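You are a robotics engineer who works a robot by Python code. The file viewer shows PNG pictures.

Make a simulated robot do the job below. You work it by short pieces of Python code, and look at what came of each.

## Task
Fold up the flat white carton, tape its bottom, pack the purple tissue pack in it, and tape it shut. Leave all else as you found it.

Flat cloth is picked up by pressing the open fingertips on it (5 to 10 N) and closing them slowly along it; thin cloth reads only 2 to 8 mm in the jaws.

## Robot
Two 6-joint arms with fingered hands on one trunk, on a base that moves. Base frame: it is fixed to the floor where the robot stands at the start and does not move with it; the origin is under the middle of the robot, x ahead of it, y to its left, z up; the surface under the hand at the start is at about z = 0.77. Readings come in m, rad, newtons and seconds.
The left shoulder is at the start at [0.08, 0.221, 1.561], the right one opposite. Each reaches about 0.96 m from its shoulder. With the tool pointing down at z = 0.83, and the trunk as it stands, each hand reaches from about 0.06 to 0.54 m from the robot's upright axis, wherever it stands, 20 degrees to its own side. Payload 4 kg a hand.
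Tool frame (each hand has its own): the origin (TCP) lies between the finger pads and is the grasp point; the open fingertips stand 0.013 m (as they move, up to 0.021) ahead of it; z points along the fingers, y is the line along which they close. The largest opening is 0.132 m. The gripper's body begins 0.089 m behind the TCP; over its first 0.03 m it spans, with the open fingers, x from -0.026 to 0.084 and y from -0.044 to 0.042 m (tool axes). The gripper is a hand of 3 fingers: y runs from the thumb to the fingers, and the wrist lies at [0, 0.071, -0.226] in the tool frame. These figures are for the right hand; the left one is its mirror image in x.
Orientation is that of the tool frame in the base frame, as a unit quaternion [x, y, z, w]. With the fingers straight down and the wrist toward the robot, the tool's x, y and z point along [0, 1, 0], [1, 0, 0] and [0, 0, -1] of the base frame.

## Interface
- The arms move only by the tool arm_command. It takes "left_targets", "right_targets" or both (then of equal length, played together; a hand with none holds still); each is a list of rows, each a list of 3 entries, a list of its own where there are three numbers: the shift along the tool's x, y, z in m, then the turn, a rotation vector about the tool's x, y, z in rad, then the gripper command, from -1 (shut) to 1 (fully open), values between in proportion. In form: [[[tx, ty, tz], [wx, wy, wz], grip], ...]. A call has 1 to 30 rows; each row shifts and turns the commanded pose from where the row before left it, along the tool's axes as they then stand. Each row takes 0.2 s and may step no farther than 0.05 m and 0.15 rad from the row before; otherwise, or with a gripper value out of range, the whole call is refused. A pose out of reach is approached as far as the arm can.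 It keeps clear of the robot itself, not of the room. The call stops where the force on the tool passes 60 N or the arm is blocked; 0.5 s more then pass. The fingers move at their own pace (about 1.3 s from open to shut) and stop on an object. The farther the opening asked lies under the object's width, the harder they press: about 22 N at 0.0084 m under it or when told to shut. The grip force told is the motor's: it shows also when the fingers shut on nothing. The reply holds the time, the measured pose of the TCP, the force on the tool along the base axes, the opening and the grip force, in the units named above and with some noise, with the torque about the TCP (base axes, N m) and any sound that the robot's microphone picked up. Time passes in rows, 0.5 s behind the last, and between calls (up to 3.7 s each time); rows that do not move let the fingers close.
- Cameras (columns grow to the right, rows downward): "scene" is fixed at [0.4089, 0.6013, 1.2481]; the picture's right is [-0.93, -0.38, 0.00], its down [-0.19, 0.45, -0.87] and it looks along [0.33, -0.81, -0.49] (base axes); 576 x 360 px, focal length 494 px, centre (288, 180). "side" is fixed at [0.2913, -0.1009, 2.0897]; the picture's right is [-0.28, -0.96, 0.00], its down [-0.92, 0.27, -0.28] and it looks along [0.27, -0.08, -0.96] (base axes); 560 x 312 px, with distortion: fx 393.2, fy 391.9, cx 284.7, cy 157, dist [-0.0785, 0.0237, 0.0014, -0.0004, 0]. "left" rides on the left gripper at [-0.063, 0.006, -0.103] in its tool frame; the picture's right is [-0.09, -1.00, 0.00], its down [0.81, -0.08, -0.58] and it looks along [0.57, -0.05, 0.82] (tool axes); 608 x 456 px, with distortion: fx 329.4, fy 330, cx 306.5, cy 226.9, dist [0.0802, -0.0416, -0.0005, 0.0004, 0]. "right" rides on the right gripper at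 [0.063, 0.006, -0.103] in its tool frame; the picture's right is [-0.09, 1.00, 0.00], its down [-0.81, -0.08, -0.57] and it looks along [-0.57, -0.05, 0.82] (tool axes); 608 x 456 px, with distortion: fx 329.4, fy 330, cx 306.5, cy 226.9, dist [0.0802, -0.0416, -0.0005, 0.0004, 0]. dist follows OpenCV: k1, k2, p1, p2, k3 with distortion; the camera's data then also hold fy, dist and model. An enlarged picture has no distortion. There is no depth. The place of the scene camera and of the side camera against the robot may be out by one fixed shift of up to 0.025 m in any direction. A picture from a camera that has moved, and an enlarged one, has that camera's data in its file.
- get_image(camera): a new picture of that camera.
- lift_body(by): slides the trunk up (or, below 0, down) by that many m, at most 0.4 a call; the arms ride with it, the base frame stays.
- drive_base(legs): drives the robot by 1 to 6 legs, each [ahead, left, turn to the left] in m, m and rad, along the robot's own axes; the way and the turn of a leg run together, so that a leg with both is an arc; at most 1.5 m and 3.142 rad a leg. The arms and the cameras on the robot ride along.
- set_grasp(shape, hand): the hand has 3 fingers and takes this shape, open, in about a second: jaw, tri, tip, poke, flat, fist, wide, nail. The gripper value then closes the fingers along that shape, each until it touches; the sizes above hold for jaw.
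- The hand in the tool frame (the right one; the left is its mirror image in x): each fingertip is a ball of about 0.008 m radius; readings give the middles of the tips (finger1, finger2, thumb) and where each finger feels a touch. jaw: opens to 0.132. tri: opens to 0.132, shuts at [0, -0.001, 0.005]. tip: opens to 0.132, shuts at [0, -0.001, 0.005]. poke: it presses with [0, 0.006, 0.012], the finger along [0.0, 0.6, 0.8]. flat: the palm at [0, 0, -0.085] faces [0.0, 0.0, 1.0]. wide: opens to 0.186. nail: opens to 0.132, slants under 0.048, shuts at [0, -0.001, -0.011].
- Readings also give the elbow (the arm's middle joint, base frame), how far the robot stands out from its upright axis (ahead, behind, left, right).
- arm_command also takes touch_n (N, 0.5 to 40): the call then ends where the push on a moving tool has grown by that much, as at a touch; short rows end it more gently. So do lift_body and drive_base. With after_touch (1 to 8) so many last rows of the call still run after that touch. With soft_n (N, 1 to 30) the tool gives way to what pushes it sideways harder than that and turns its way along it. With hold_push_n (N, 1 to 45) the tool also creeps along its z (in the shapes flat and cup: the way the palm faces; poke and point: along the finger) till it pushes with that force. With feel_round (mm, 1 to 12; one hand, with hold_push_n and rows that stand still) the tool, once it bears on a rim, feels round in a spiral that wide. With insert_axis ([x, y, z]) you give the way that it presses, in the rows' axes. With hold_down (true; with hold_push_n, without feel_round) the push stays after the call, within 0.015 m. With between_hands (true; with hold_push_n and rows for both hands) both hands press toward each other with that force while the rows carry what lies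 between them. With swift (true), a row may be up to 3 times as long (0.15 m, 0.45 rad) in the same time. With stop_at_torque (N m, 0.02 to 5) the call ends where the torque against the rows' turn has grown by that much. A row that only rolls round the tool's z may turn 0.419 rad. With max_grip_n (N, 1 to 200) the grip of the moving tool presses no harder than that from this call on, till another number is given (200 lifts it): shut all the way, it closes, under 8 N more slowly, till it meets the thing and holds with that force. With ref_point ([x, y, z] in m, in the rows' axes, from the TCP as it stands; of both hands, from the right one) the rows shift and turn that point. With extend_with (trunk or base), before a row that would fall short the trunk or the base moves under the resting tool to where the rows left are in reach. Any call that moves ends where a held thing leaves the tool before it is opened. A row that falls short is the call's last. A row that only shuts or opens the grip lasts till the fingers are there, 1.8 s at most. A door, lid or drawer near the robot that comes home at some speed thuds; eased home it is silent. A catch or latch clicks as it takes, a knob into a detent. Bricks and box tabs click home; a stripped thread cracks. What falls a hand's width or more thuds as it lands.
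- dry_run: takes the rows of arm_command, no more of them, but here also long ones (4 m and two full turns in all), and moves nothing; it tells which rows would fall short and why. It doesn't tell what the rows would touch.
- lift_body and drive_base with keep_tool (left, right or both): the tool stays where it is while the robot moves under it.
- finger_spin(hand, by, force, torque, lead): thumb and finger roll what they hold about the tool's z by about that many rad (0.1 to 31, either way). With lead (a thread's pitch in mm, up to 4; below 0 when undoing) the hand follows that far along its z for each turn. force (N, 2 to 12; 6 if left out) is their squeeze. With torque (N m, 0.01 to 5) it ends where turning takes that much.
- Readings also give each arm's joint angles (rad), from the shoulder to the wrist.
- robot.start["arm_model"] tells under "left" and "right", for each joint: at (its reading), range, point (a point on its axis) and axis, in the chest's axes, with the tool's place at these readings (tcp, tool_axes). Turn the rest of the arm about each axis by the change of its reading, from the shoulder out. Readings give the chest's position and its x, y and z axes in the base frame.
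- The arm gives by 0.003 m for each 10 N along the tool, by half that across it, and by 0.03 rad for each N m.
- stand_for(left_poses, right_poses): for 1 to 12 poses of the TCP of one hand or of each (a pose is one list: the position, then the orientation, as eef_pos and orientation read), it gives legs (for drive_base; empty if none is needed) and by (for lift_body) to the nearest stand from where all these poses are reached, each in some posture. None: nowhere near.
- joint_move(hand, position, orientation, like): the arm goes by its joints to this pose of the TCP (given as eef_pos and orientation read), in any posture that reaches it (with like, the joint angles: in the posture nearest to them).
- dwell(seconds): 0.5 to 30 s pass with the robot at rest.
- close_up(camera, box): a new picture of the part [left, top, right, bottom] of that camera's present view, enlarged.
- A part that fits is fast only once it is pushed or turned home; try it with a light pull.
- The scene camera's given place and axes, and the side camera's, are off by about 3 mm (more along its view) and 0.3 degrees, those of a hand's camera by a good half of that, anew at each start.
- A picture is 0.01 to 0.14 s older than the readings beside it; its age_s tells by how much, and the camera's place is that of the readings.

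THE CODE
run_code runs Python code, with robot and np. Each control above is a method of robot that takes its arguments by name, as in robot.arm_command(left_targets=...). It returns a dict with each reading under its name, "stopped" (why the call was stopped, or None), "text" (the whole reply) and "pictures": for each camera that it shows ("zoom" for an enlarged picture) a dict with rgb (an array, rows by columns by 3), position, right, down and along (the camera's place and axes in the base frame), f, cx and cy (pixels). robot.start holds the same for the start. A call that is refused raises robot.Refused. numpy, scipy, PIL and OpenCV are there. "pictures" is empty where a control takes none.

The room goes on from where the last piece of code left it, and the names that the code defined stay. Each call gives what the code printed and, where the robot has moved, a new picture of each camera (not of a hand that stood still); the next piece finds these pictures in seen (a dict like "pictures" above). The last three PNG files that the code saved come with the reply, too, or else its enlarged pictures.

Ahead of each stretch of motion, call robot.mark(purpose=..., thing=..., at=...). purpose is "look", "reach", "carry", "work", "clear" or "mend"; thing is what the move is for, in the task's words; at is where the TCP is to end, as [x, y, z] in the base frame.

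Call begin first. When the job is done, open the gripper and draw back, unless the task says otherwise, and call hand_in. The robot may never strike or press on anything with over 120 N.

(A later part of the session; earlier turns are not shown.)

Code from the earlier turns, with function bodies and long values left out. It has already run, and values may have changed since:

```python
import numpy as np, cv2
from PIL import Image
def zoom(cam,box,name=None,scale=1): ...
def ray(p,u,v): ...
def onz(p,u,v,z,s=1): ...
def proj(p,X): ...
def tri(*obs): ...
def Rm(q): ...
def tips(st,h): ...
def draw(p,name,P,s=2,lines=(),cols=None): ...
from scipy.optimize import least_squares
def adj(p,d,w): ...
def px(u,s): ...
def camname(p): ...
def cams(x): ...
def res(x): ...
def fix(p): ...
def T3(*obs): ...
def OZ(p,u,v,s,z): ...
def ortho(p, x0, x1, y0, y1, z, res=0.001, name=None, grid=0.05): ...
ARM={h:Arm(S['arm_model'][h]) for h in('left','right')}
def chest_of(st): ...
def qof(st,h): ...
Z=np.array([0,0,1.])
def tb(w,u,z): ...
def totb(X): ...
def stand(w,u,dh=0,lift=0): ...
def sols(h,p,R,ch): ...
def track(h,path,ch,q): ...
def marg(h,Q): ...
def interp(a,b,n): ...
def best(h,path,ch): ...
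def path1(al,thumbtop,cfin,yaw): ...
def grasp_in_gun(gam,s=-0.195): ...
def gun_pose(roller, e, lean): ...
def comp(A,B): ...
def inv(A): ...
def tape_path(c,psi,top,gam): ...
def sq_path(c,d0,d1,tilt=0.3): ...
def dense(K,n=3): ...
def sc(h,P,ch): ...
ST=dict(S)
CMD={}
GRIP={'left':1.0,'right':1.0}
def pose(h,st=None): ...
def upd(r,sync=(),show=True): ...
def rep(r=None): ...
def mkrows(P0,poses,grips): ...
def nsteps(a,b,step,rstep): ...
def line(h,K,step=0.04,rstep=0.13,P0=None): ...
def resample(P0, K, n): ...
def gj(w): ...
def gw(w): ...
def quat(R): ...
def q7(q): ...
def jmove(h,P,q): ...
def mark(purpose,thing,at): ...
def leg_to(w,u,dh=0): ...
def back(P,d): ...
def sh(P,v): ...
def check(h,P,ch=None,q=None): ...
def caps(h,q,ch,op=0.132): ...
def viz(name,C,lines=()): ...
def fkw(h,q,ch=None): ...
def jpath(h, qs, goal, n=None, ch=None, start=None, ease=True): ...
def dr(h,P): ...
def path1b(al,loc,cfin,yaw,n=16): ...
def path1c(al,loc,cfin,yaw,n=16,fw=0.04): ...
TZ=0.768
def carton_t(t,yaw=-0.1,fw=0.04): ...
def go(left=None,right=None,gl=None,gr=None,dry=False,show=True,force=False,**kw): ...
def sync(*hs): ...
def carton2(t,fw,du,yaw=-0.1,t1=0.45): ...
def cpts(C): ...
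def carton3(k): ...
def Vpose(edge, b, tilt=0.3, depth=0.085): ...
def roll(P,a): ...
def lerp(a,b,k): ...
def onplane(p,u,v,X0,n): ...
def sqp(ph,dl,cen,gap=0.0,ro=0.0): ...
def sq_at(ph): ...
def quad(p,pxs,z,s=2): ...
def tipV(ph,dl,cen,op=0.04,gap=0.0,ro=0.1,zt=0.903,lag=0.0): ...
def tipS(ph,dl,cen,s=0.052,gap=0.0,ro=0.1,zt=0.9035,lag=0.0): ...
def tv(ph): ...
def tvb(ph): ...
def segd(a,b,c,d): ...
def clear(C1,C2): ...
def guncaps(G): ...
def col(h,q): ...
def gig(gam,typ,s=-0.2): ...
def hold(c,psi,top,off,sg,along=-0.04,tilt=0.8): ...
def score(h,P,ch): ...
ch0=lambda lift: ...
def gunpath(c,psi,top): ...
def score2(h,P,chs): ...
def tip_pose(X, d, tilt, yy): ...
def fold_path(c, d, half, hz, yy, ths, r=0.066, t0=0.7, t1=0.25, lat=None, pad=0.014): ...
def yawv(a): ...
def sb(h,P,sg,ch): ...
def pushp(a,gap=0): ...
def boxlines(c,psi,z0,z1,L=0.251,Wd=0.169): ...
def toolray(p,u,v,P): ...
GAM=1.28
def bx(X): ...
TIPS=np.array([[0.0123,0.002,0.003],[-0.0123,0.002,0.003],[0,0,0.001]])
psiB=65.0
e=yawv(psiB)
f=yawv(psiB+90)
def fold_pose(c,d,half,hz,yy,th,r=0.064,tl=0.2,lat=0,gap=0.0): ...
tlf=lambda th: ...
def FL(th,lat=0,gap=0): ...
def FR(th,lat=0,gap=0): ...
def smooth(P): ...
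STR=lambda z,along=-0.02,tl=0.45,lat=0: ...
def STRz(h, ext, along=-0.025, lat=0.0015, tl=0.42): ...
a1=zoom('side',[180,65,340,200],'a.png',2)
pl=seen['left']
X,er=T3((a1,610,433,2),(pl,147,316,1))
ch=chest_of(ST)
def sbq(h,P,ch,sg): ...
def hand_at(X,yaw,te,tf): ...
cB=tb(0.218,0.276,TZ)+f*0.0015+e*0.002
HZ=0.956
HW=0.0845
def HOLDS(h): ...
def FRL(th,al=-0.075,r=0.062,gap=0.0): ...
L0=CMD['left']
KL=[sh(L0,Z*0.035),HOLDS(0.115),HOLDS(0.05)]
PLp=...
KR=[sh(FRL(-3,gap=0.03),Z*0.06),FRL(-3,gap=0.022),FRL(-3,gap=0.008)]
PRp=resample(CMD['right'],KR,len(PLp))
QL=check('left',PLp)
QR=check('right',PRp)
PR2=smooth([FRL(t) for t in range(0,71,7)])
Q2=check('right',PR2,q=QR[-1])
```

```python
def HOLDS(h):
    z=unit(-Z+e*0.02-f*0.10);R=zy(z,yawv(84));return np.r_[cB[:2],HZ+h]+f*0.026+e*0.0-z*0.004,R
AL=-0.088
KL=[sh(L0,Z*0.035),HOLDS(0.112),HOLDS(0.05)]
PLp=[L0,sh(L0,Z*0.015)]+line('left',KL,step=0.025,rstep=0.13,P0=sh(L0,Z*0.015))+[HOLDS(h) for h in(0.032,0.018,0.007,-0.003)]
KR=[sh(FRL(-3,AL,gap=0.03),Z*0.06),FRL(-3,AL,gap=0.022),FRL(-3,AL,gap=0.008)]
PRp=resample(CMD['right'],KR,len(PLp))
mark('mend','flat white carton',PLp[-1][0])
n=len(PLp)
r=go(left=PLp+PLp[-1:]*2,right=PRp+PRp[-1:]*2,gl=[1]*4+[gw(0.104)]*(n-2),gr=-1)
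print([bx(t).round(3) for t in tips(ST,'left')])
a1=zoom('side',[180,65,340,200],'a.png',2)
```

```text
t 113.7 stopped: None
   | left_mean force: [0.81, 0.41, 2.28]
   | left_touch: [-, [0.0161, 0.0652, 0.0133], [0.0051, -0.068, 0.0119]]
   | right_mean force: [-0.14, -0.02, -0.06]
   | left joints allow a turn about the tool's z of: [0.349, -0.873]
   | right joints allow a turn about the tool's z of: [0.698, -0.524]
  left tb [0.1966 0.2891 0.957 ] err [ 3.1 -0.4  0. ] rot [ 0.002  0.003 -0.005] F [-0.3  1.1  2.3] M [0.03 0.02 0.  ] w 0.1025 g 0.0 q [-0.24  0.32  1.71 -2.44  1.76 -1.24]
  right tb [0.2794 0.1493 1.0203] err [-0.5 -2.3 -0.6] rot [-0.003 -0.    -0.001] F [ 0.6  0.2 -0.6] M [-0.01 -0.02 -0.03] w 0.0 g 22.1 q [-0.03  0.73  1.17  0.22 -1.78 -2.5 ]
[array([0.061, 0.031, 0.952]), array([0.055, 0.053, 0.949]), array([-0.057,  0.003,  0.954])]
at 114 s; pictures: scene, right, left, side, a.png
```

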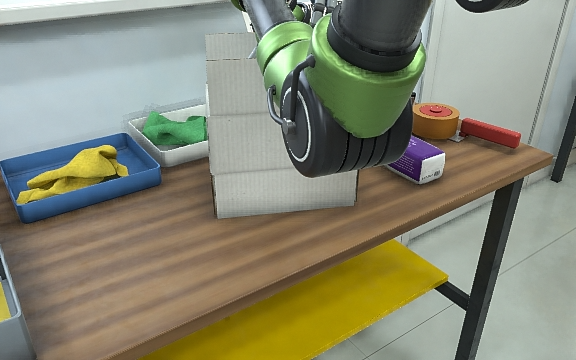

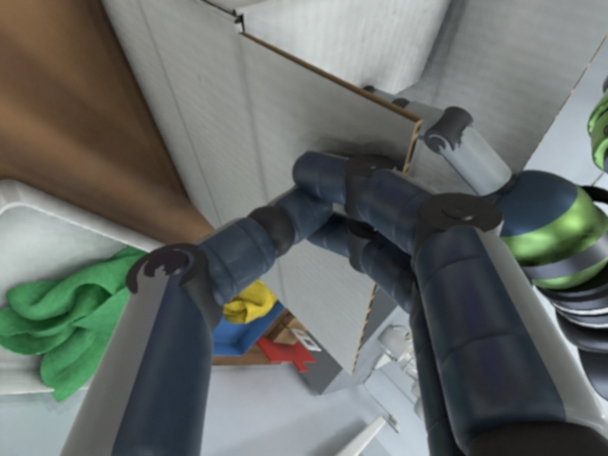

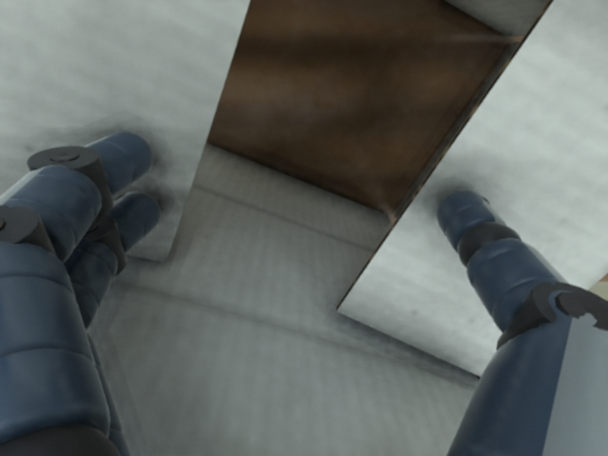

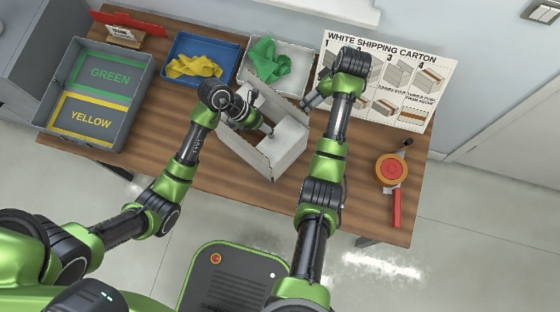

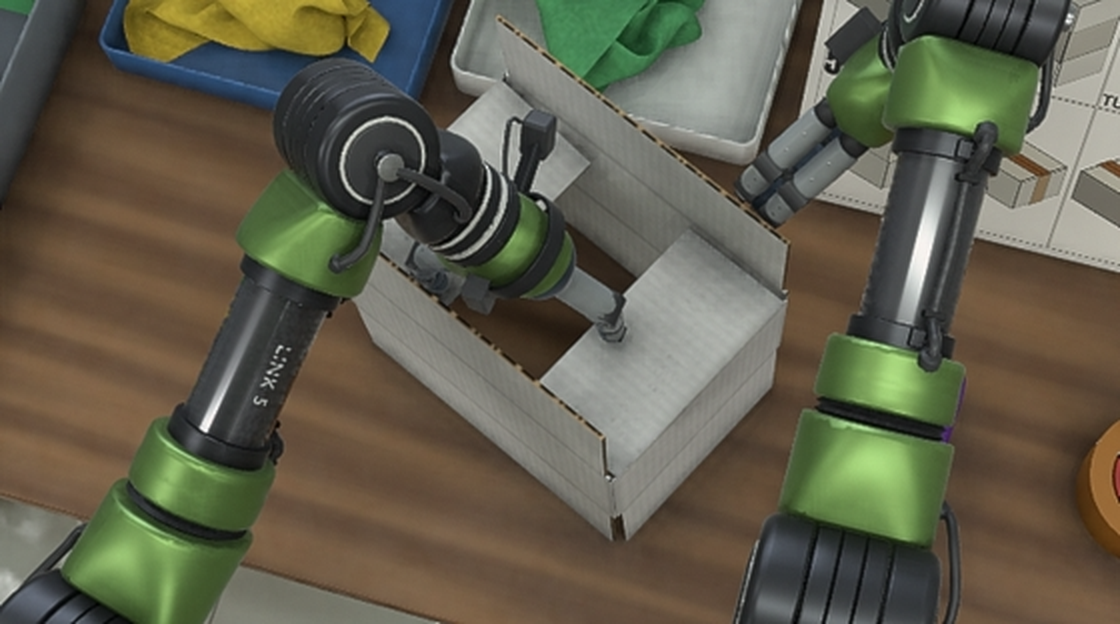

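```python
PR2=smooth([FRL(t,AL) for t in(0,6,13,21,29,37,45,52,59,65)])
mark('work','flat white carton',PR2[-1][0])
L0=CMD['left']
r=go(left=[sh(L0,-Z*0.003),sh(L0,-Z*0.006)]+[sh(L0,-Z*0.006)]*10,right=PR2+PR2[-1:]*2)
a1=zoom('side',[180,65,340,200],'a.png',2)
```

```text
t 116.3 stopped: None
   | left_mean force: [-0.47, 0.69, 2.2]
   | left_touch: [[-0.0155, 0.0642, 0.0121], -, [0.0051, -0.0683, 0.0137]]
   | right_mean force: [0.43, -1.82, 1.19]
   | right_touch: [-, [-0.0124, 0.0269, -0.0038], -]
   | left joints allow a turn about the tool's z of: [0.349, -0.873]
   | right joints allow a turn about the tool's z of: [0.524, -0.698]
  left tb [0.196  0.289  0.9523] err [ 2.4 -0.5  1.3] rot [ 0.002  0.003 -0.005] F [-0.4  0.4  2.4] M [-0.01 -0.03  0.03] w 0.1051 g 0.0 q [-0.24  0.31  1.7  -2.44  1.74 -1.25]
  right tb [0.2122 0.1797 0.9979] err [-1.3 -2.8  2.1] rot [ 0.001  0.002 -0.002] F [ 1.3 -1.8  1.5] M [0.02 0.07 0.03] w 0.0 g 22.3 q [-0.12  0.44  1.64  0.12 -1.77 -2.4 ]
at 116 s; pictures: scene, right, left, side, a.png
```

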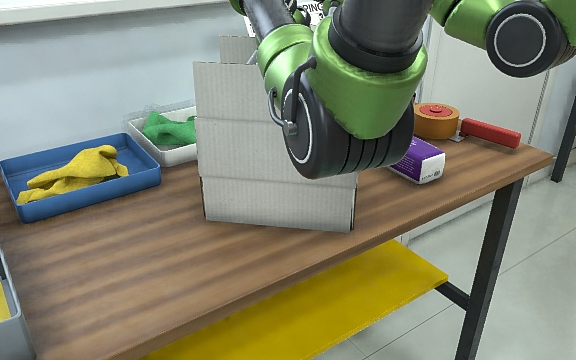

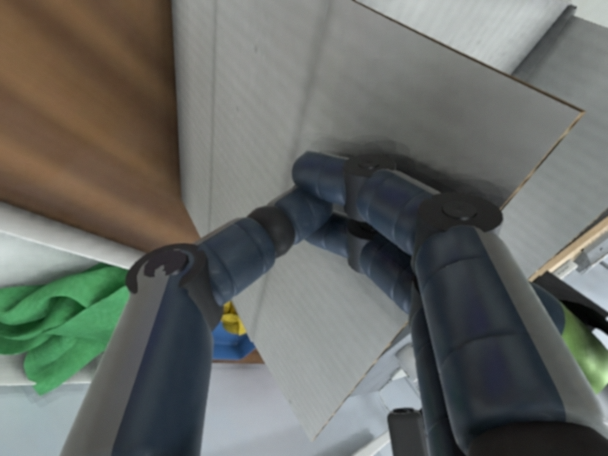

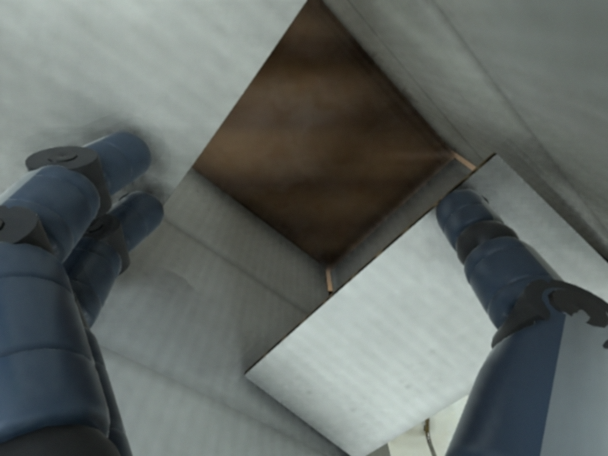

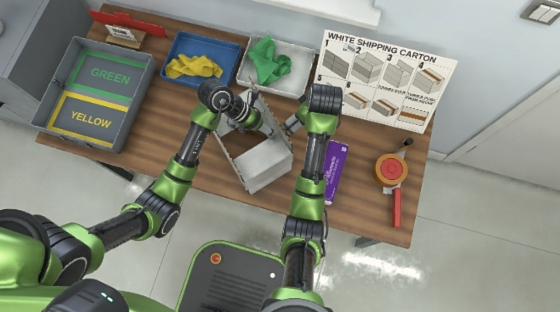

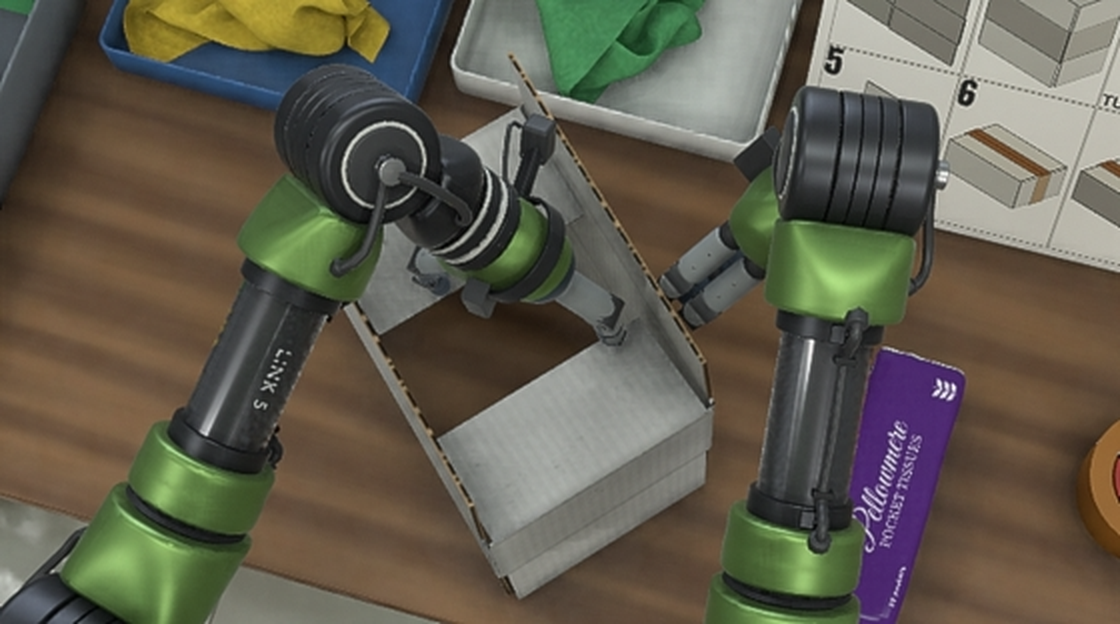

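```python
for n_,(u,v,z) in dict(Ftop=(511,56,1.04),Btop=(704,361,1.04),Ntop=(479,523,1.04),Bh=(712,404,HZ),Nh=(488,546,HZ),Fh=(521,107,HZ),Nbot=(519,598,TZ),Bbot=(705,482,TZ)).items(): print(n_,totb(OZ(a1,u,v,2,z)))
print([totb(t).round(3) for t in tips(ST,'left')],[totb(t).round(3) for t in tips(ST,'right')])
a2=zoom('scene',[170,20,400,250],'b.png',2)
```

```text
Ftop [0.3223 0.3324 1.04  ]
Btop [0.1569 0.1569 1.04  ]
Ntop [0.0222 0.2585 1.04  ]
Bh [0.1571 0.1501 0.956 ]
Nh [0.0259 0.2627 0.956 ]
Fh [0.3276 0.3344 0.956 ]
Nbot [0.0294 0.2592 0.768 ]
Bbot [0.153  0.1503 0.768 ]
[array([0.215, 0.347, 0.948]), array([0.191, 0.35 , 0.944]), array([0.19 , 0.228, 0.949])] [array([0.202, 0.174, 0.992]), array([0.214, 0.192, 1.001]), array([0.211, 0.18 , 0.997])]
at 116 s; pictures: b.png
```

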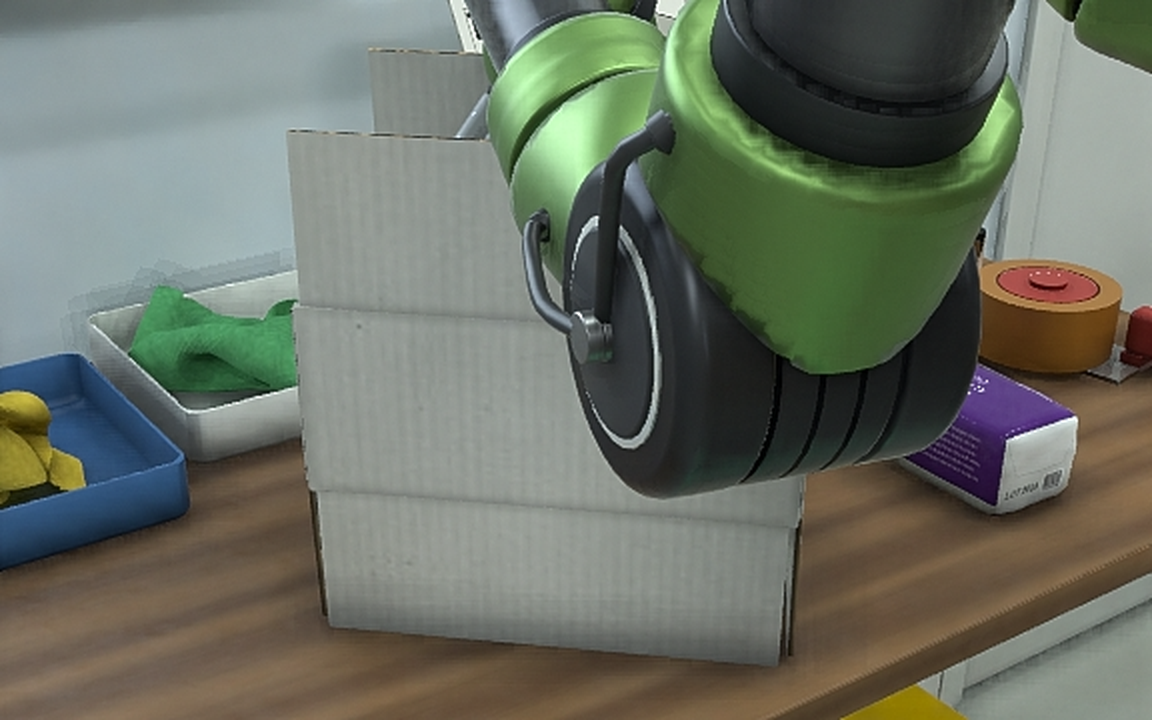

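```python
sync();c_old=tb(0.177,0.2985,TZ);c_new=tb(0.203,0.275,TZ);dps=np.radians(15)
L0=sh(CMD['left'],-Z*0.003-yawv(47)*0.003)
def rigid(P,k): R=Rz(dps*k);return c_old+(c_new-c_old)*k+R@(P[0]-c_old),R@P[1]
cB=c_new;psiB=62.0;e=yawv(psiB);f=yawv(psiB+90)
def FRL(th,al=-0.075,r=0.062,gap=0.0):
    k=np.clip(th/90,0,1);te=0.35;tf=0.92-0.45*k
    R=zy(unit(-Z+e*np.tan(te)+f*np.tan(tf)),yawv(psiB+78));a=np.radians(th);u=f*np.sin(a)+Z*np.cos(a);n=-f*np.cos(a)+Z*np.sin(a)
    T=TIPS@R.T;i=np.argmin(T@n);X=np.r_[cB[:2],HZ]-f*HW+u*r+n*(0.0095+gap)+e*al
    return X-(T[i]-e*((T[i]-T.mean(0))@e)),R
ks=(1-np.cos(np.linspace(0,np.pi,11)[1:]))/2
PLp=[L0]*3+[rigid(L0,k) for k in ks]
PRp=resample(CMD['right'],[sh(CMD['right'],-yawv(137)*0.07+Z*0.02),FRL(0,-0.04,0.066,0.04),FRL(0,-0.035,0.066,0.025)],len(PLp))
QL=check('left',PLp);QR=check('right',PRp);ch=chest_of(ST)
print(min(clear(caps('left',a,ch,0.1),caps('right',b,ch,0)) for a,b in zip(QL,QR)))
mark('mend','flat white carton',PLp[-1][0])
r=go(left=PLp,right=PRp)
a1=zoom('side',[180,65,340,200],'a.png',2)
```

```text
left margins [1.58 1.47 0.9  0.31 0.28 1.75] maxstep 0.03 end [-0.29  0.36  1.61 -2.55  1.54 -1.04]
right margins [ 1.78  1.02 -0.09  2.64  0.24  0.51] maxstep 0.34 end [-0.07  1.03  0.53  0.22 -1.68 -2.38]
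0.05048628178647218
t 120.3 stopped: None
   | left_touch: [[-0.0161, 0.0634, 0.0142], -, [-0.0025, -0.0696, 0.0059]]
   | left joints allow a turn about the tool's z of: [0.698, -0.524]
   | right joints allow a turn about the tool's z of: [0.175, -0.698]
  left tb [0.2213 0.27   0.9495] err [-1.1  1.9  0.2] rot [ 0.002 -0.005 -0.002] F [-1.2 -1.   1. ] M [ 0.06  0.   -0.06] w 0.1026 g 0.1 q [-0.29  0.34  1.65 -2.56  1.55 -1.04]
  right tb [0.2977 0.1868 1.0223] err [ 0.9  1.9 -0.9] rot [-0.005 -0.     0.003] F [0.9 0.1 0.1] M [ 0.    0.01 -0.02] w 0.0 g 21.9 q [-0.07  0.99  0.63  0.22 -1.73 -2.36]
at 120 s; pictures: scene, right, left, side, a.png
```

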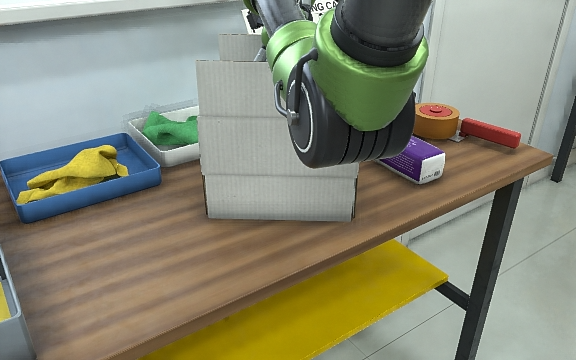

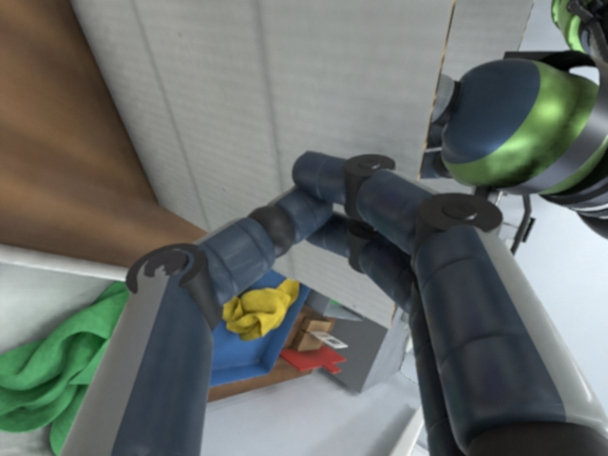

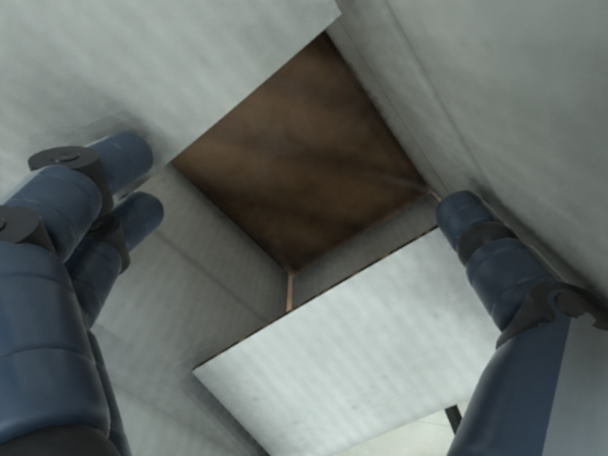

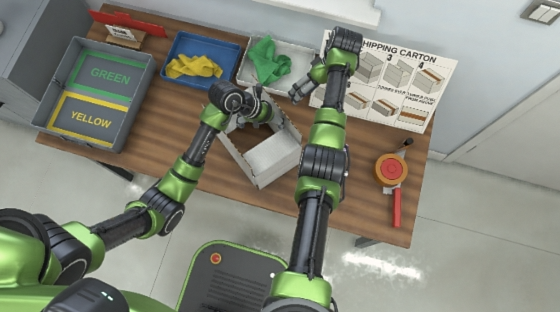

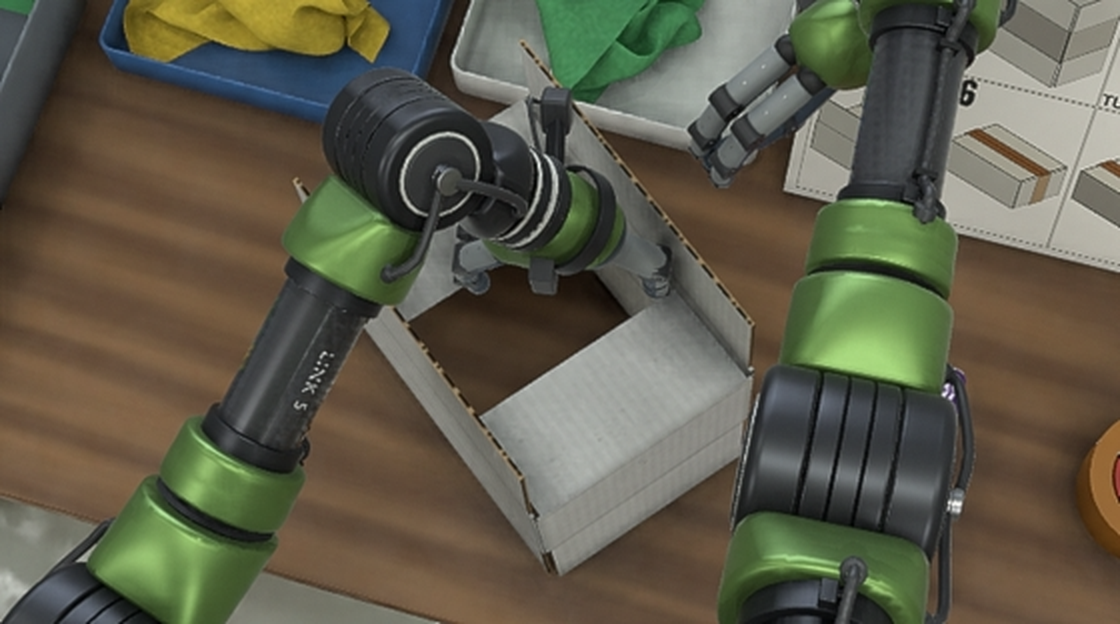

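```python
def boxfit(p,d,s=2):
    # d: corner name -> (u,v,z); fits a parallelogram of the known size
    sg=dict(A=(1,1),N=(-1,1),B=(-1,-1),F=(1,-1));X={k:totb(OZ(p,u,v,s,z))[:2] for k,(u,v,z) in d.items()}
    def res(x):
        e=np.array([np.cos(x[2]),np.sin(x[2])]);g=np.array([np.cos(x[2]+x[3]),np.sin(x[2]+x[3])])
        return np.concatenate([x[:2]+e*sg[k[0]][0]*0.1255+g*sg[k[0]][1]*0.0855-P for k,P in X.items()]+[[(x[3]-np.pi/2)*0.005]])
    r=least_squares(res,[0.2,0.28,1.0,np.pi/2]);print('centre',r.x[:2].round(4),'psi',np.degrees(r.x[2]).round(1),'phi',np.degrees(r.x[3]).round(1),'res',np.abs(r.fun).max().round(4));return r.x
def setbox(x):
    global cB,psiB,e,f
    cB=tb(x[0],x[1],TZ);psiB=np.degrees(x[2]);e=yawv(psiB);f=yawv(psiB+90)
x=boxfit(a1,dict(Ft=(523,42,1.04),Bt=(753,323,1.04),Nt=(521,480,1.04),At=(295,179,1.04),Bh=(752,372,HZ),Nh=(535,517,HZ),Nb=(557,574,TZ)));setbox(x)
print([bx(t).round(3) for t in tips(ST,'left')],[bx(t).round(3) for t in tips(ST,'right')])
for u,v in[(523,42),(753,323),(521,480),(295,179)]: print(bx(OZ(a1,u,v,2,1.04)))
ch=chest_of(ST)
def FLL(th,al=-0.03,r=0.066,gap=0.0,yw=0,op=0.06,tl=None):
    k=np.clip(th/90,0,1);tl=0.75 if tl is None else tl
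    R=zy(-f*np.sin(tl)-Z*np.cos(tl),yawv(psiB+yw));a=np.radians(th);u=-f*np.sin(a)+Z*np.cos(a);n=f*np.cos(a)+Z*np.sin(a)
    T=(TIPS if op==0 else np.array([[.012,op/2+.008,.005],[-.012,op/2+.008,.005],[0,-op/2-.009,.004]]))@R.T;i=np.argmin(T@n);X=np.r_[cB[:2],HZ]+f*HW+u*r+n*(0.0095+gap)+e*al
    return X-(T[i]-e*(T[i]@e)),R
for yw in(0,15,30): print(yw,[sbq('left',FLL(t,yw=yw),ch,1) for t in(0,90)])
```

```text
centre [0.195  0.2852] psi 53.1 phi 87.7 res 0.0037
[array([0.054, 0.004, 0.945]), array([0.037, 0.021, 0.941]), array([-0.039, -0.075,  0.946])] [array([-0.028, -0.135,  1.021]), array([-0.005, -0.138,  1.025]), array([-0.017, -0.14 ,  1.022])]
[ 0.1177 -0.0855  1.04  ]
[-0.1241 -0.0857  1.04  ]
[-0.1189  0.0866  1.04  ]
[0.1265 0.0855 1.04  ]
0 [(np.float64(0.18424081627119726), array([-0.0223, -0.1383,  2.2613, -2.1189,  1.8229, -2.0368])), (np.float64(0.36450843507285446), array([-0.166 ,  0.0283,  1.9601, -2.1929,  1.6426, -2.079 ]))]
15 [(np.float64(0.3039573773771105), array([-0.0141, -0.1623,  2.2617, -2.0701,  1.7026, -1.9034])), (np.float64(0.4813438610531615), array([-0.1632,  0.0123,  1.9649, -2.1391,  1.5258, -1.9405]))]
30 [(np.float64(0.29740333065347624), array([ 0.0072, -0.2215,  2.2682, -2.0267,  1.5677, -1.7985])), (np.float64(0.5922653775985192), array([-0.167 , -0.0085,  1.9734, -2.1006,  1.3899, -1.7956]))]
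at 120 s; pictures: none, as the robot has not moved
```

```python
sync();L0=CMD['left']
top=FLL(0,-0.025,gap=0.03,yw=6)
KL=[sh(L0,f*0.014+Z*0.02),sh(L0,f*0.03+Z*0.115),sh(lerp(L0,top,0.75),Z*0.075),sh(top,Z*0.03),FLL(0,-0.025,gap=0.012,yw=3)]
PLp=line('left',KL,step=0.03,rstep=0.12);n=len(PLp)
PRp=resample(CMD['right'],[FRL(0,-0.03,0.066,0.012)],n)
QL=check('left',PLp);QR=check('right',PRp)
for P,q in list(zip(PLp,QL))[::2]: print([bx(P[0]+P[1]@np.array(t)).round(3)[1:] for t in([.012,.045,.005],[0,-.045,.004],[.028,0,-.12])],q[4].round(2))
```

```text
left margins [1.59 0.99 0.19 0.31 0.13 0.98] maxstep 0.2 end [ 0.02 -0.16  2.28 -2.09  1.83 -2.03]
right margins [1.8  1.16 0.19 2.61 0.14 0.64] maxstep 0.04 end [-0.06  0.78  1.01  0.25 -1.87 -2.17]
[array([0.024, 0.963]), array([-0.049,  0.966]), array([0.013, 1.086])] 1.61
[array([0.032, 1.01 ]), array([-0.041,  1.014]), array([0.021, 1.133])] 1.72
[array([0.04 , 1.058]), array([-0.033,  1.061]), array([0.029, 1.181])] 1.83
[array([0.065, 1.058]), array([0.004, 1.068]), array([0.082, 1.177])] 1.84
[array([0.088, 1.059]), array([0.042, 1.073]), array([0.134, 1.17 ])] 1.85
[array([0.11 , 1.062]), array([0.08 , 1.078]), array([0.182, 1.161])] 1.86
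[array([0.142, 1.035]), array([0.129, 1.049]), array([0.236, 1.118])] 1.88
[array([0.124, 1.005]), array([0.113, 1.017]), array([0.219, 1.087])] 1.83
at 120 s; pictures: none, as the robot has not moved
```

```python
mark('reach','flat white carton',PLp[-1][0])
r=go(left=PLp,right=PRp,gl=[GRIP['left']]*3+[gw(0.06)]*(n-3),show=False)
sync()
ths=[0,3,6,9,12,16,20]
PLp=[FLL(0,-0.025,gap=0.005)]+[FLL(t,-0.025) for t in ths];PRp=[FRL(0,-0.03,0.066,0.005)]+[FRL(t,-0.03,0.066) for t in ths]
mark('work','flat white carton',PLp[-1][0])
r=go(left=PLp+PLp[-1:]*2,right=PRp+PRp[-1:]*2,touch_n=14)
a1=zoom('side',[180,65,340,200],'a.png',2)
```

```text
t 127.0 stopped: stopped in row 8 (left hand): the force on the tool changed by as much as was asked; the commanded pose now lies on the row's line, as far along as the tool got
   | left_touch: [[-0.0162, 0.0406, 0.0142], -, [-0.0048, -0.0435, 0.0152]]
   | left joints allow a turn about the tool's z of: [0.349, -1.745]
   | right joints allow a turn about the tool's z of: [0.175, -1.047]
   | stopped in row 8 (left hand): the force on the tool changed by as much as was asked; the commanded pose now lies on the row's line, as far along as the tool got
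  left tb [0.1045 0.3225 1.0176] err [0. 0. 0.] rot [0. 0. 0.] F [-2.9  4.7  0.4] M [-0.04  0.04  0.18] w 0.0609 g 0.1 q [-0.03 -0.12  2.24 -2.12  1.81 -2.03]
  right tb [0.249  0.2061 1.025 ] err [0. 0. 0.] rot [0. 0. 0.] F [ 1.9 -3.8  0.4] M [-0.01  0.    0.1 ] w 0.0 g 12.7 q [-0.1   0.68  1.24  0.22 -1.92 -2.13]
at 127 s; pictures: scene, right, left, side, a.png
```

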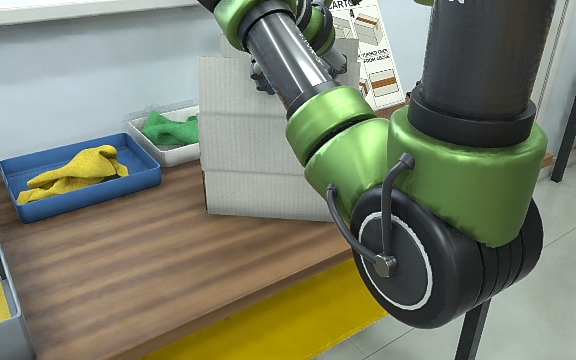

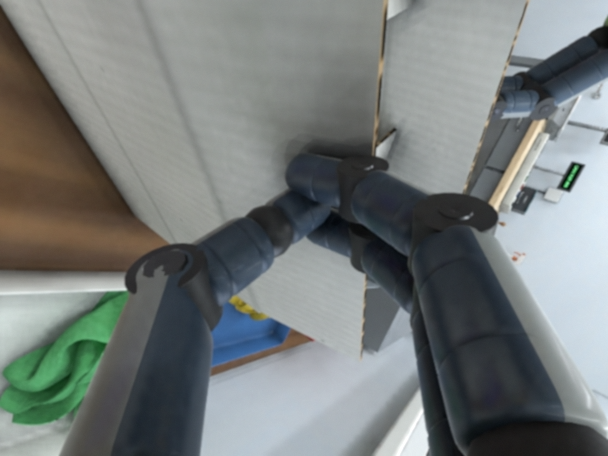

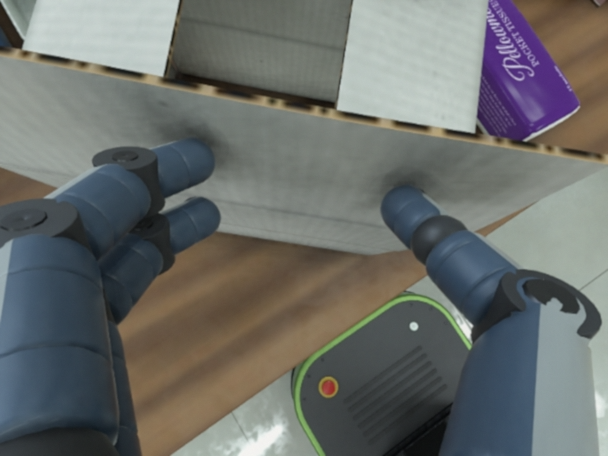

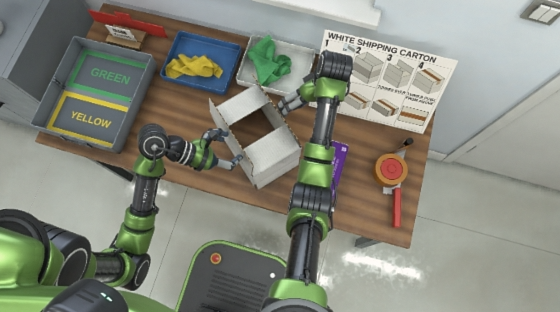

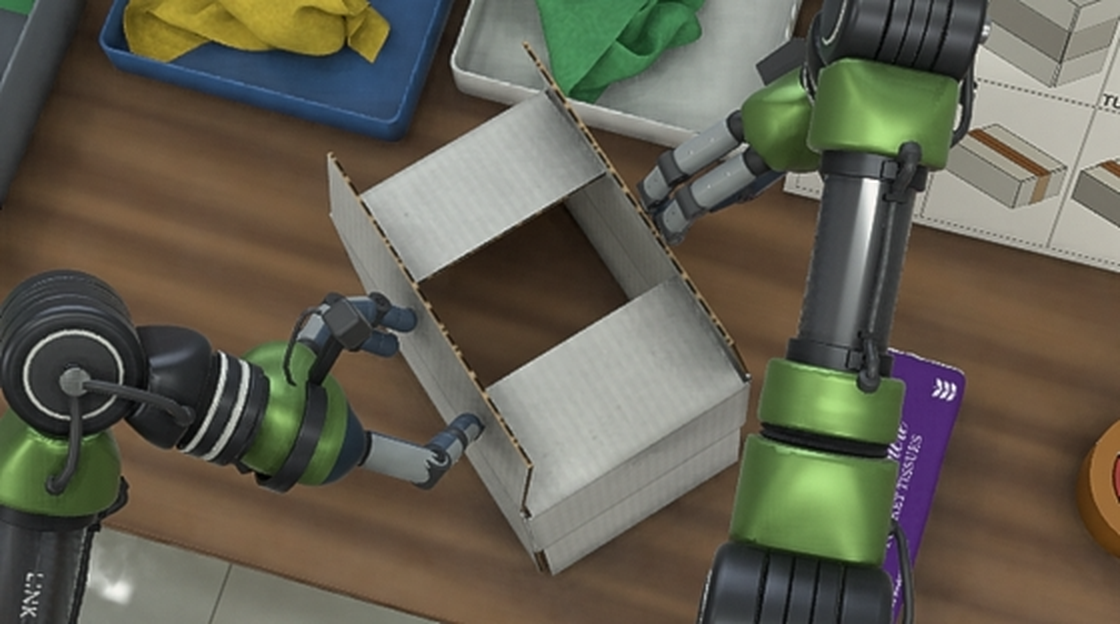

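```python
import inspect
a1=zoom('side',[180,65,340,200],'a1.png',2)
a2=zoom('scene',[180,60,480,300],'a2.png',2)
p=robot.get_image(camera='left')['pictures']['left'];q=robot.get_image(camera='right')['pictures']['right']
Image.fromarray(np.hstack([p['rgb'],q['rgb']])).save('h.png')
print(a1['rgb'].shape,a2['rgb'].shape)
for h in ARM: print(h,[bx(t).round(4) for t in tips(ST,h)])
```

```text
(312, 560, 3) (360, 576, 3)
left [array([0.0146, 0.0825, 1.0213]), array([0.0135, 0.1008, 1.0053]), array([-0.0628,  0.091 ,  1.0145])]
right [array([-0.0422, -0.0863,  1.0221]), array([-0.0181, -0.0877,  1.0273]), array([-0.0303, -0.0904,  1.0229])]
at 127 s; pictures: a1.png, a2.png, h.png
```

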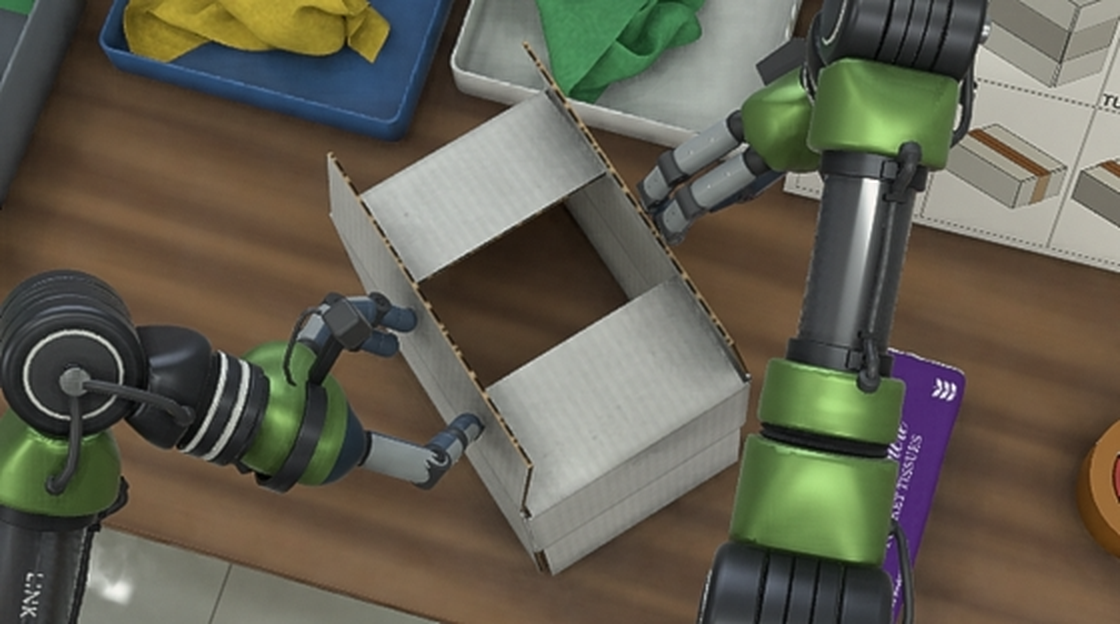

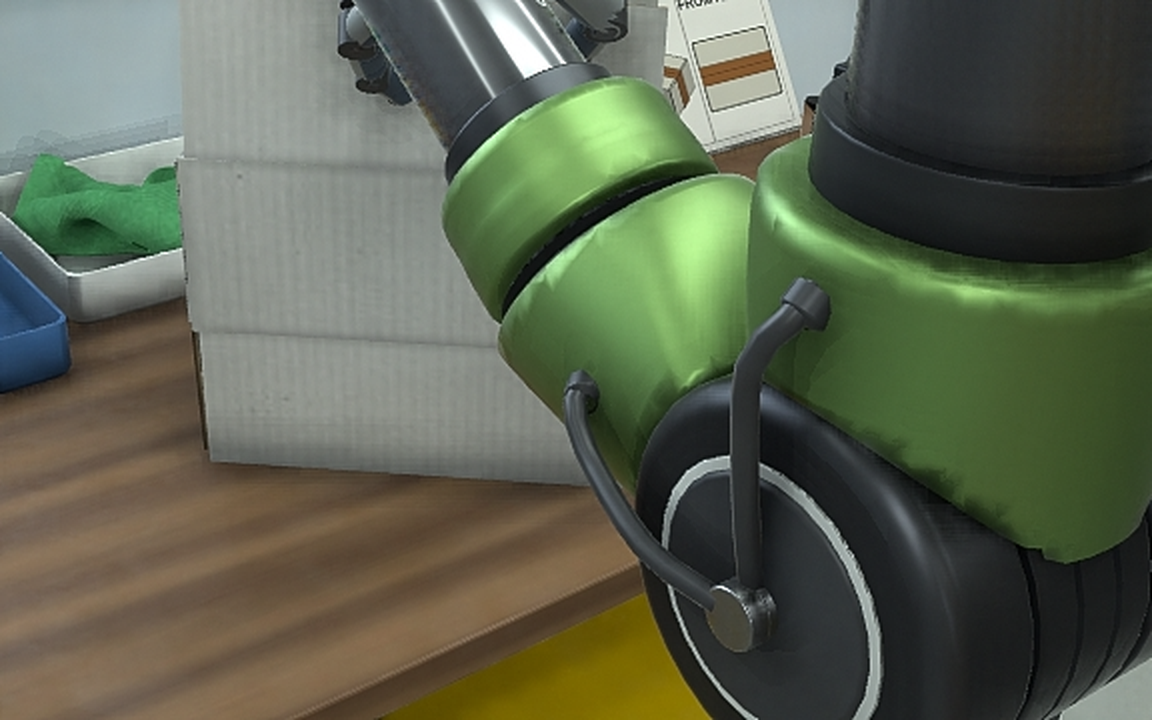

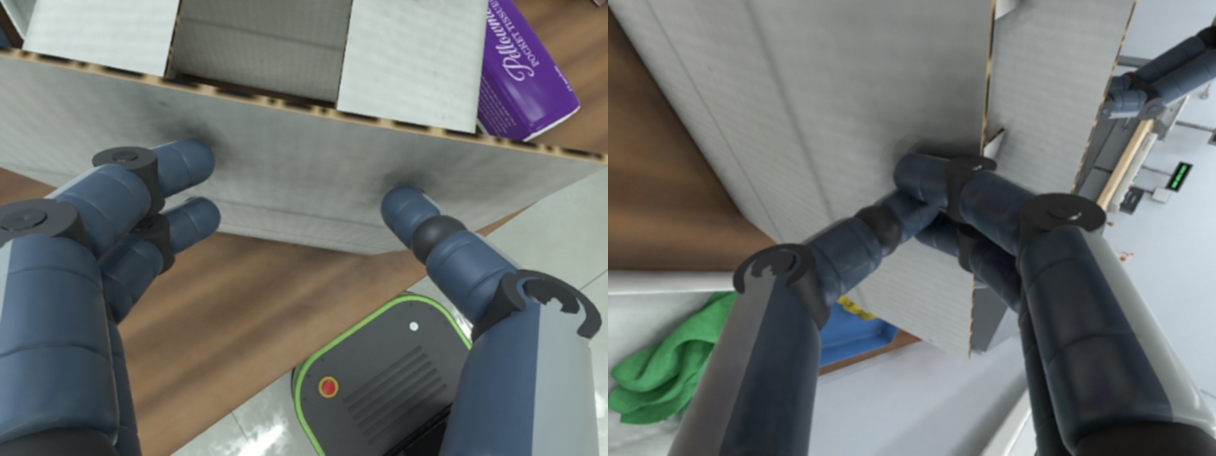

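```python
x=boxfit(a1,{'Bh':(749,378,HZ),'Nh':(530,517,HZ),'Fh':(549,89,HZ),'Ah':(330,213,HZ)})
x2=boxfit(a1,{'At':(331,154,HZ+0.083),'Nt':(531,466,HZ+0.083),'Ft':(526,42,HZ+0.083),'Bt':(733,344,HZ+0.083)})
for k,(u,v,z) in {'Bh':(749,378,HZ),'Nh':(530,517,HZ),'Fh':(549,89,HZ),'Ah':(330,213,HZ),'At':(331,154,HZ+0.083),'Nt':(531,466,HZ+0.083),'Ft':(526,42,HZ+0.083),'Bt':(733,344,HZ+0.083),'Nb':(550,573,TZ)}.items():
    print(k,bx(OZ(a1,u,v,2,z)).round(4))
for z in (HZ,HZ+0.01,HZ+0.02):
    print(z,[bx(OZ(a1,u,v,2,z)).round(4) for u,v in((417,281),(607,172),(484,388),(677,277))])
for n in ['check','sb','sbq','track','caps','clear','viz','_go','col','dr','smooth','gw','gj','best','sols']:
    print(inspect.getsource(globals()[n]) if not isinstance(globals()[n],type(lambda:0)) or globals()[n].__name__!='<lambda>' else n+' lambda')
```

```text
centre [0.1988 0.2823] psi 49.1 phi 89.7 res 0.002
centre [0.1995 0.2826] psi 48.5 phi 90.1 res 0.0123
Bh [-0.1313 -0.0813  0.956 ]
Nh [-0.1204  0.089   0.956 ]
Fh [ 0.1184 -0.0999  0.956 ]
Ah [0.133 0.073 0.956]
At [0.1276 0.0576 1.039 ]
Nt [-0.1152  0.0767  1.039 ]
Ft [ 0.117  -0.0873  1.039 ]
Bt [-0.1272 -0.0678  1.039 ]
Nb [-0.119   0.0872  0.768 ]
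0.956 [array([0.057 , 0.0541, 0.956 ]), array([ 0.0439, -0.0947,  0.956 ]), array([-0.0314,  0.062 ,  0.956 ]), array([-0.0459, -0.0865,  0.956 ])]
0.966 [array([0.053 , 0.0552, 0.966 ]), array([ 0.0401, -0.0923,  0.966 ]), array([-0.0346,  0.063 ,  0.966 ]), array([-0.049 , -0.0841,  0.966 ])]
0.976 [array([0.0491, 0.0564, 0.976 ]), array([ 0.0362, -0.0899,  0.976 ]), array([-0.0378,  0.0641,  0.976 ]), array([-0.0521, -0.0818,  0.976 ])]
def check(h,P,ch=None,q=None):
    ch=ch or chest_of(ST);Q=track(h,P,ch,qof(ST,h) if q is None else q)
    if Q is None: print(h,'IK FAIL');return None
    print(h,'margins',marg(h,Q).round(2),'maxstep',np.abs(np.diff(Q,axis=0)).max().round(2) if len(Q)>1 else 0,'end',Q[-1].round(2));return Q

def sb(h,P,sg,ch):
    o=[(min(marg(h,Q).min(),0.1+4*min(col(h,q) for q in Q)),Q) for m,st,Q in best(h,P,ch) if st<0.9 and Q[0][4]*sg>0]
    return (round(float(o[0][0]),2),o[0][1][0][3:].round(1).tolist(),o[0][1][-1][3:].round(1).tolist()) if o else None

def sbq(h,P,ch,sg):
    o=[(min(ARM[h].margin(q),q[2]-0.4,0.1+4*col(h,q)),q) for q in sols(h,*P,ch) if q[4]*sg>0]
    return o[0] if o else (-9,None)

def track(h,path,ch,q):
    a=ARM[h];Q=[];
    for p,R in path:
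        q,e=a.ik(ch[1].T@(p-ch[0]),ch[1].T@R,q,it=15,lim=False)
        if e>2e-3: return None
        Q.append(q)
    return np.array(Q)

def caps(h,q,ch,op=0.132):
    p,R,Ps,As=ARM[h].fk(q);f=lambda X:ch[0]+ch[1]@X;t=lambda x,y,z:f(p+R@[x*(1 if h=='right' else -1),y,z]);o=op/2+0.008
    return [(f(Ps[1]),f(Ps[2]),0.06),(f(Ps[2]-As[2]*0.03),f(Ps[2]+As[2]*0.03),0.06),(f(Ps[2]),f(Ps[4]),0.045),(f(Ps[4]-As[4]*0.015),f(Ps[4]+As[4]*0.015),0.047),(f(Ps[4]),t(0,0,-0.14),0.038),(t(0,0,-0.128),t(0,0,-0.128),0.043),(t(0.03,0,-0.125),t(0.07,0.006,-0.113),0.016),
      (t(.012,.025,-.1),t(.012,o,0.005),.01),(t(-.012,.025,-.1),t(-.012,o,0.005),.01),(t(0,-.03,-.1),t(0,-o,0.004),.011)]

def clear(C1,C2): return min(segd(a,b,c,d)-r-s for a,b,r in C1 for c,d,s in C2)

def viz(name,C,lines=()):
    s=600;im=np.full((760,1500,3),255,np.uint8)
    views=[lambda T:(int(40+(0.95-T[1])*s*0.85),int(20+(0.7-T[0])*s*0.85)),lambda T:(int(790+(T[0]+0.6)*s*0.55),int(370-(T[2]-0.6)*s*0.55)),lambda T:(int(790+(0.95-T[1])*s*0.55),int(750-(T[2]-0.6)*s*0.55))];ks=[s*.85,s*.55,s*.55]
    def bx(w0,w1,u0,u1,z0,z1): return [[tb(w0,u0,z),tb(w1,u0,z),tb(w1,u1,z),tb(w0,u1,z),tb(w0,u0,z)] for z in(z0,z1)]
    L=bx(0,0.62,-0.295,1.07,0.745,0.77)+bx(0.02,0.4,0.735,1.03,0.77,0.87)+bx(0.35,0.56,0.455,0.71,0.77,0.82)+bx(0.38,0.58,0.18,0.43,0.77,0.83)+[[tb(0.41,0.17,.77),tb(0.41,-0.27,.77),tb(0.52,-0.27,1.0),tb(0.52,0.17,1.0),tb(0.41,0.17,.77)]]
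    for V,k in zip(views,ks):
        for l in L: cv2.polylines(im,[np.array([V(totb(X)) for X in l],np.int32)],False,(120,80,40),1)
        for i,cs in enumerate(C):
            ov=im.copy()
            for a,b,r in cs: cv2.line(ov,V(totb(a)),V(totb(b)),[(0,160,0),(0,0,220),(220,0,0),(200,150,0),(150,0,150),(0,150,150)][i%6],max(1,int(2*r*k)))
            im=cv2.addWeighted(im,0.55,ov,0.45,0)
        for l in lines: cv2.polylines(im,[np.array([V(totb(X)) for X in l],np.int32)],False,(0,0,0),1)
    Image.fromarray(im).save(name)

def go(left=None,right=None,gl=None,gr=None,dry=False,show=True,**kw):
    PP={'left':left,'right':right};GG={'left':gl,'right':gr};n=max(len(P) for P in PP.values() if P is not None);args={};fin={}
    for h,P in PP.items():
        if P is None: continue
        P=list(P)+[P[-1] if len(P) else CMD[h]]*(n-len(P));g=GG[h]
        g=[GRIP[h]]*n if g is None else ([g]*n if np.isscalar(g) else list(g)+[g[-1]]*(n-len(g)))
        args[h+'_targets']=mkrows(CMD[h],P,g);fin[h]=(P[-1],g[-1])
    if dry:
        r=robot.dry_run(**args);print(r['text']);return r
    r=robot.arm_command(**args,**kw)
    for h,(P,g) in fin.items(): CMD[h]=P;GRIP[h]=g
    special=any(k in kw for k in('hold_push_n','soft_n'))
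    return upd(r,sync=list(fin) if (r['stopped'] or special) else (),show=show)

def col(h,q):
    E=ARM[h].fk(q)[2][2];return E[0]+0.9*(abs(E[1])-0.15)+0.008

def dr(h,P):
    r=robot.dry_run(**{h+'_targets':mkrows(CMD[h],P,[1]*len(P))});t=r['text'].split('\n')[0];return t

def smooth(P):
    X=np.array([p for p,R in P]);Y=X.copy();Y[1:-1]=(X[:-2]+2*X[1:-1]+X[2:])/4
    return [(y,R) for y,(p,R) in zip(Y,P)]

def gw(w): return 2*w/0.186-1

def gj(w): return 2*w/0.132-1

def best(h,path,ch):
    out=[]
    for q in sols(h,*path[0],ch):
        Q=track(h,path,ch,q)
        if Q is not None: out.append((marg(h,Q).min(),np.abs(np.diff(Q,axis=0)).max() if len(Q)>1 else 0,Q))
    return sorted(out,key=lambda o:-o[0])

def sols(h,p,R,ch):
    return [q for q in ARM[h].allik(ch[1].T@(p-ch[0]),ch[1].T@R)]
at 127 s; pictures: none, as the robot has not moved
```

```python
setbox([0.1990,0.2824,np.radians(48.9)])
for h in ARM: print(h,[bx(t).round(4) for t in tips(ST,h)], bx(CMD[h][0]).round(4))
print(ST['left_fingertips'],TIPS)
ch=chest_of(ST)
def HS(dz=-0.018,t=0.66,gap=0.002,op=0.125,al=0.0):
    # left hand: finger2 and thumb on the two short flaps (their middles dz over the hinge), finger1 and thumb by the right wall
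    T0=np.array([[-.012,op/2+.008,.005],[.012,op/2+.008,.005],[0,-op/2-.009,.004]])
    def mk(x):
        return rv(f*x[1])@Rz(x[0])@zy(-f*np.sin(t)-Z*np.cos(t),e)
    def res(x):
        T=T0@mk(x).T;return [(T[0]-T[2])@f,(T[1]-T[2])@Z]
    R=mk(least_squares(res,[0,0]).x);T=T0@R.T
    X=np.r_[cB[:2],HZ]+f*(-0.0825+0.008+gap-T[2]@f)+Z*(dz-T[2][2])+e*(al-(T[1]+T[2])@e/2)
    return (X,R),[bx(X+t_).round(4) for t_ in T]
P,T=HS();print(bx(P[0]),T)
K=[sh(CMD['left'],f*0.012+Z*0.012),(np.r_[cB[:2],HZ+0.112]+f*0.09-e*0.015,CMD['left'][1]),back(P,0.155),back(P,0.06),P]
L=line('left',K,0.035);Q=check('left',L);print(len(L),[round(col('left',q),3) for q in Q])
gg=gig(GAM,1,-0.207)
for psi in (49,53,57,61):
  for lift in (-0.148,-0.10):
    chh=stand(-0.364,0.263,0,lift)
    GPa=[comp(G,gg) for G in gunpath(cB,np.radians(psi),HZ+0.003)]
    print(psi,lift,sb('right',dense(GPa) if 0 else line('right',GPa[1:],P0=GPa[0]),-1,chh),sb('right',line('right',GPa[1:],P0=GPa[0]),1,chh))
```

```text
left [array([0.0081, 0.0882, 1.0213]), array([0.0056, 0.1064, 1.0053]), array([-0.0697,  0.0911,  1.0145])] [-0.0319  0.0976  1.0176]
right [array([-0.0363, -0.0843,  1.0221]), array([-0.0121, -0.0839,  1.0273]), array([-0.0241, -0.0874,  1.0229])] [-0.0246 -0.0878  1.025 ]
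[[-0.0118, 0.0391, 0.0057], [0.0125, 0.0382, 0.0049], [-0.0003, -0.0382, 0.0048]] [[ 0.0123  0.002   0.003 ]
 [-0.0123  0.002   0.003 ]
 [ 0.      0.      0.001 ]]
[ 0.0002 -0.065   0.9453] [array([ 0.0711, -0.0725,  0.9528]), array([ 0.0706, -0.0536,  0.938 ]), array([-0.0706, -0.0725,  0.938 ])]
left margins [1.64 1.04 0.29 0.56 0.09 0.9 ] maxstep 0.11 end [-0.23  0.26  1.62 -2.3   1.58 -2.1 ]
10 [np.float64(0.142), np.float64(0.166), np.float64(0.19), np.float64(0.215), np.float64(0.235), np.float64(0.234), np.float64(0.236), np.float64(0.239), np.float64(0.244), np.float64(0.25)]
49 -0.148 None None
49 -0.1 None None
53 -0.148 None None
53 -0.1 None None
57 -0.148 None None
57 -0.1 None None
61 -0.148 None None
61 -0.1 None None
at 127 s; pictures: none, as the robot has not moved
```

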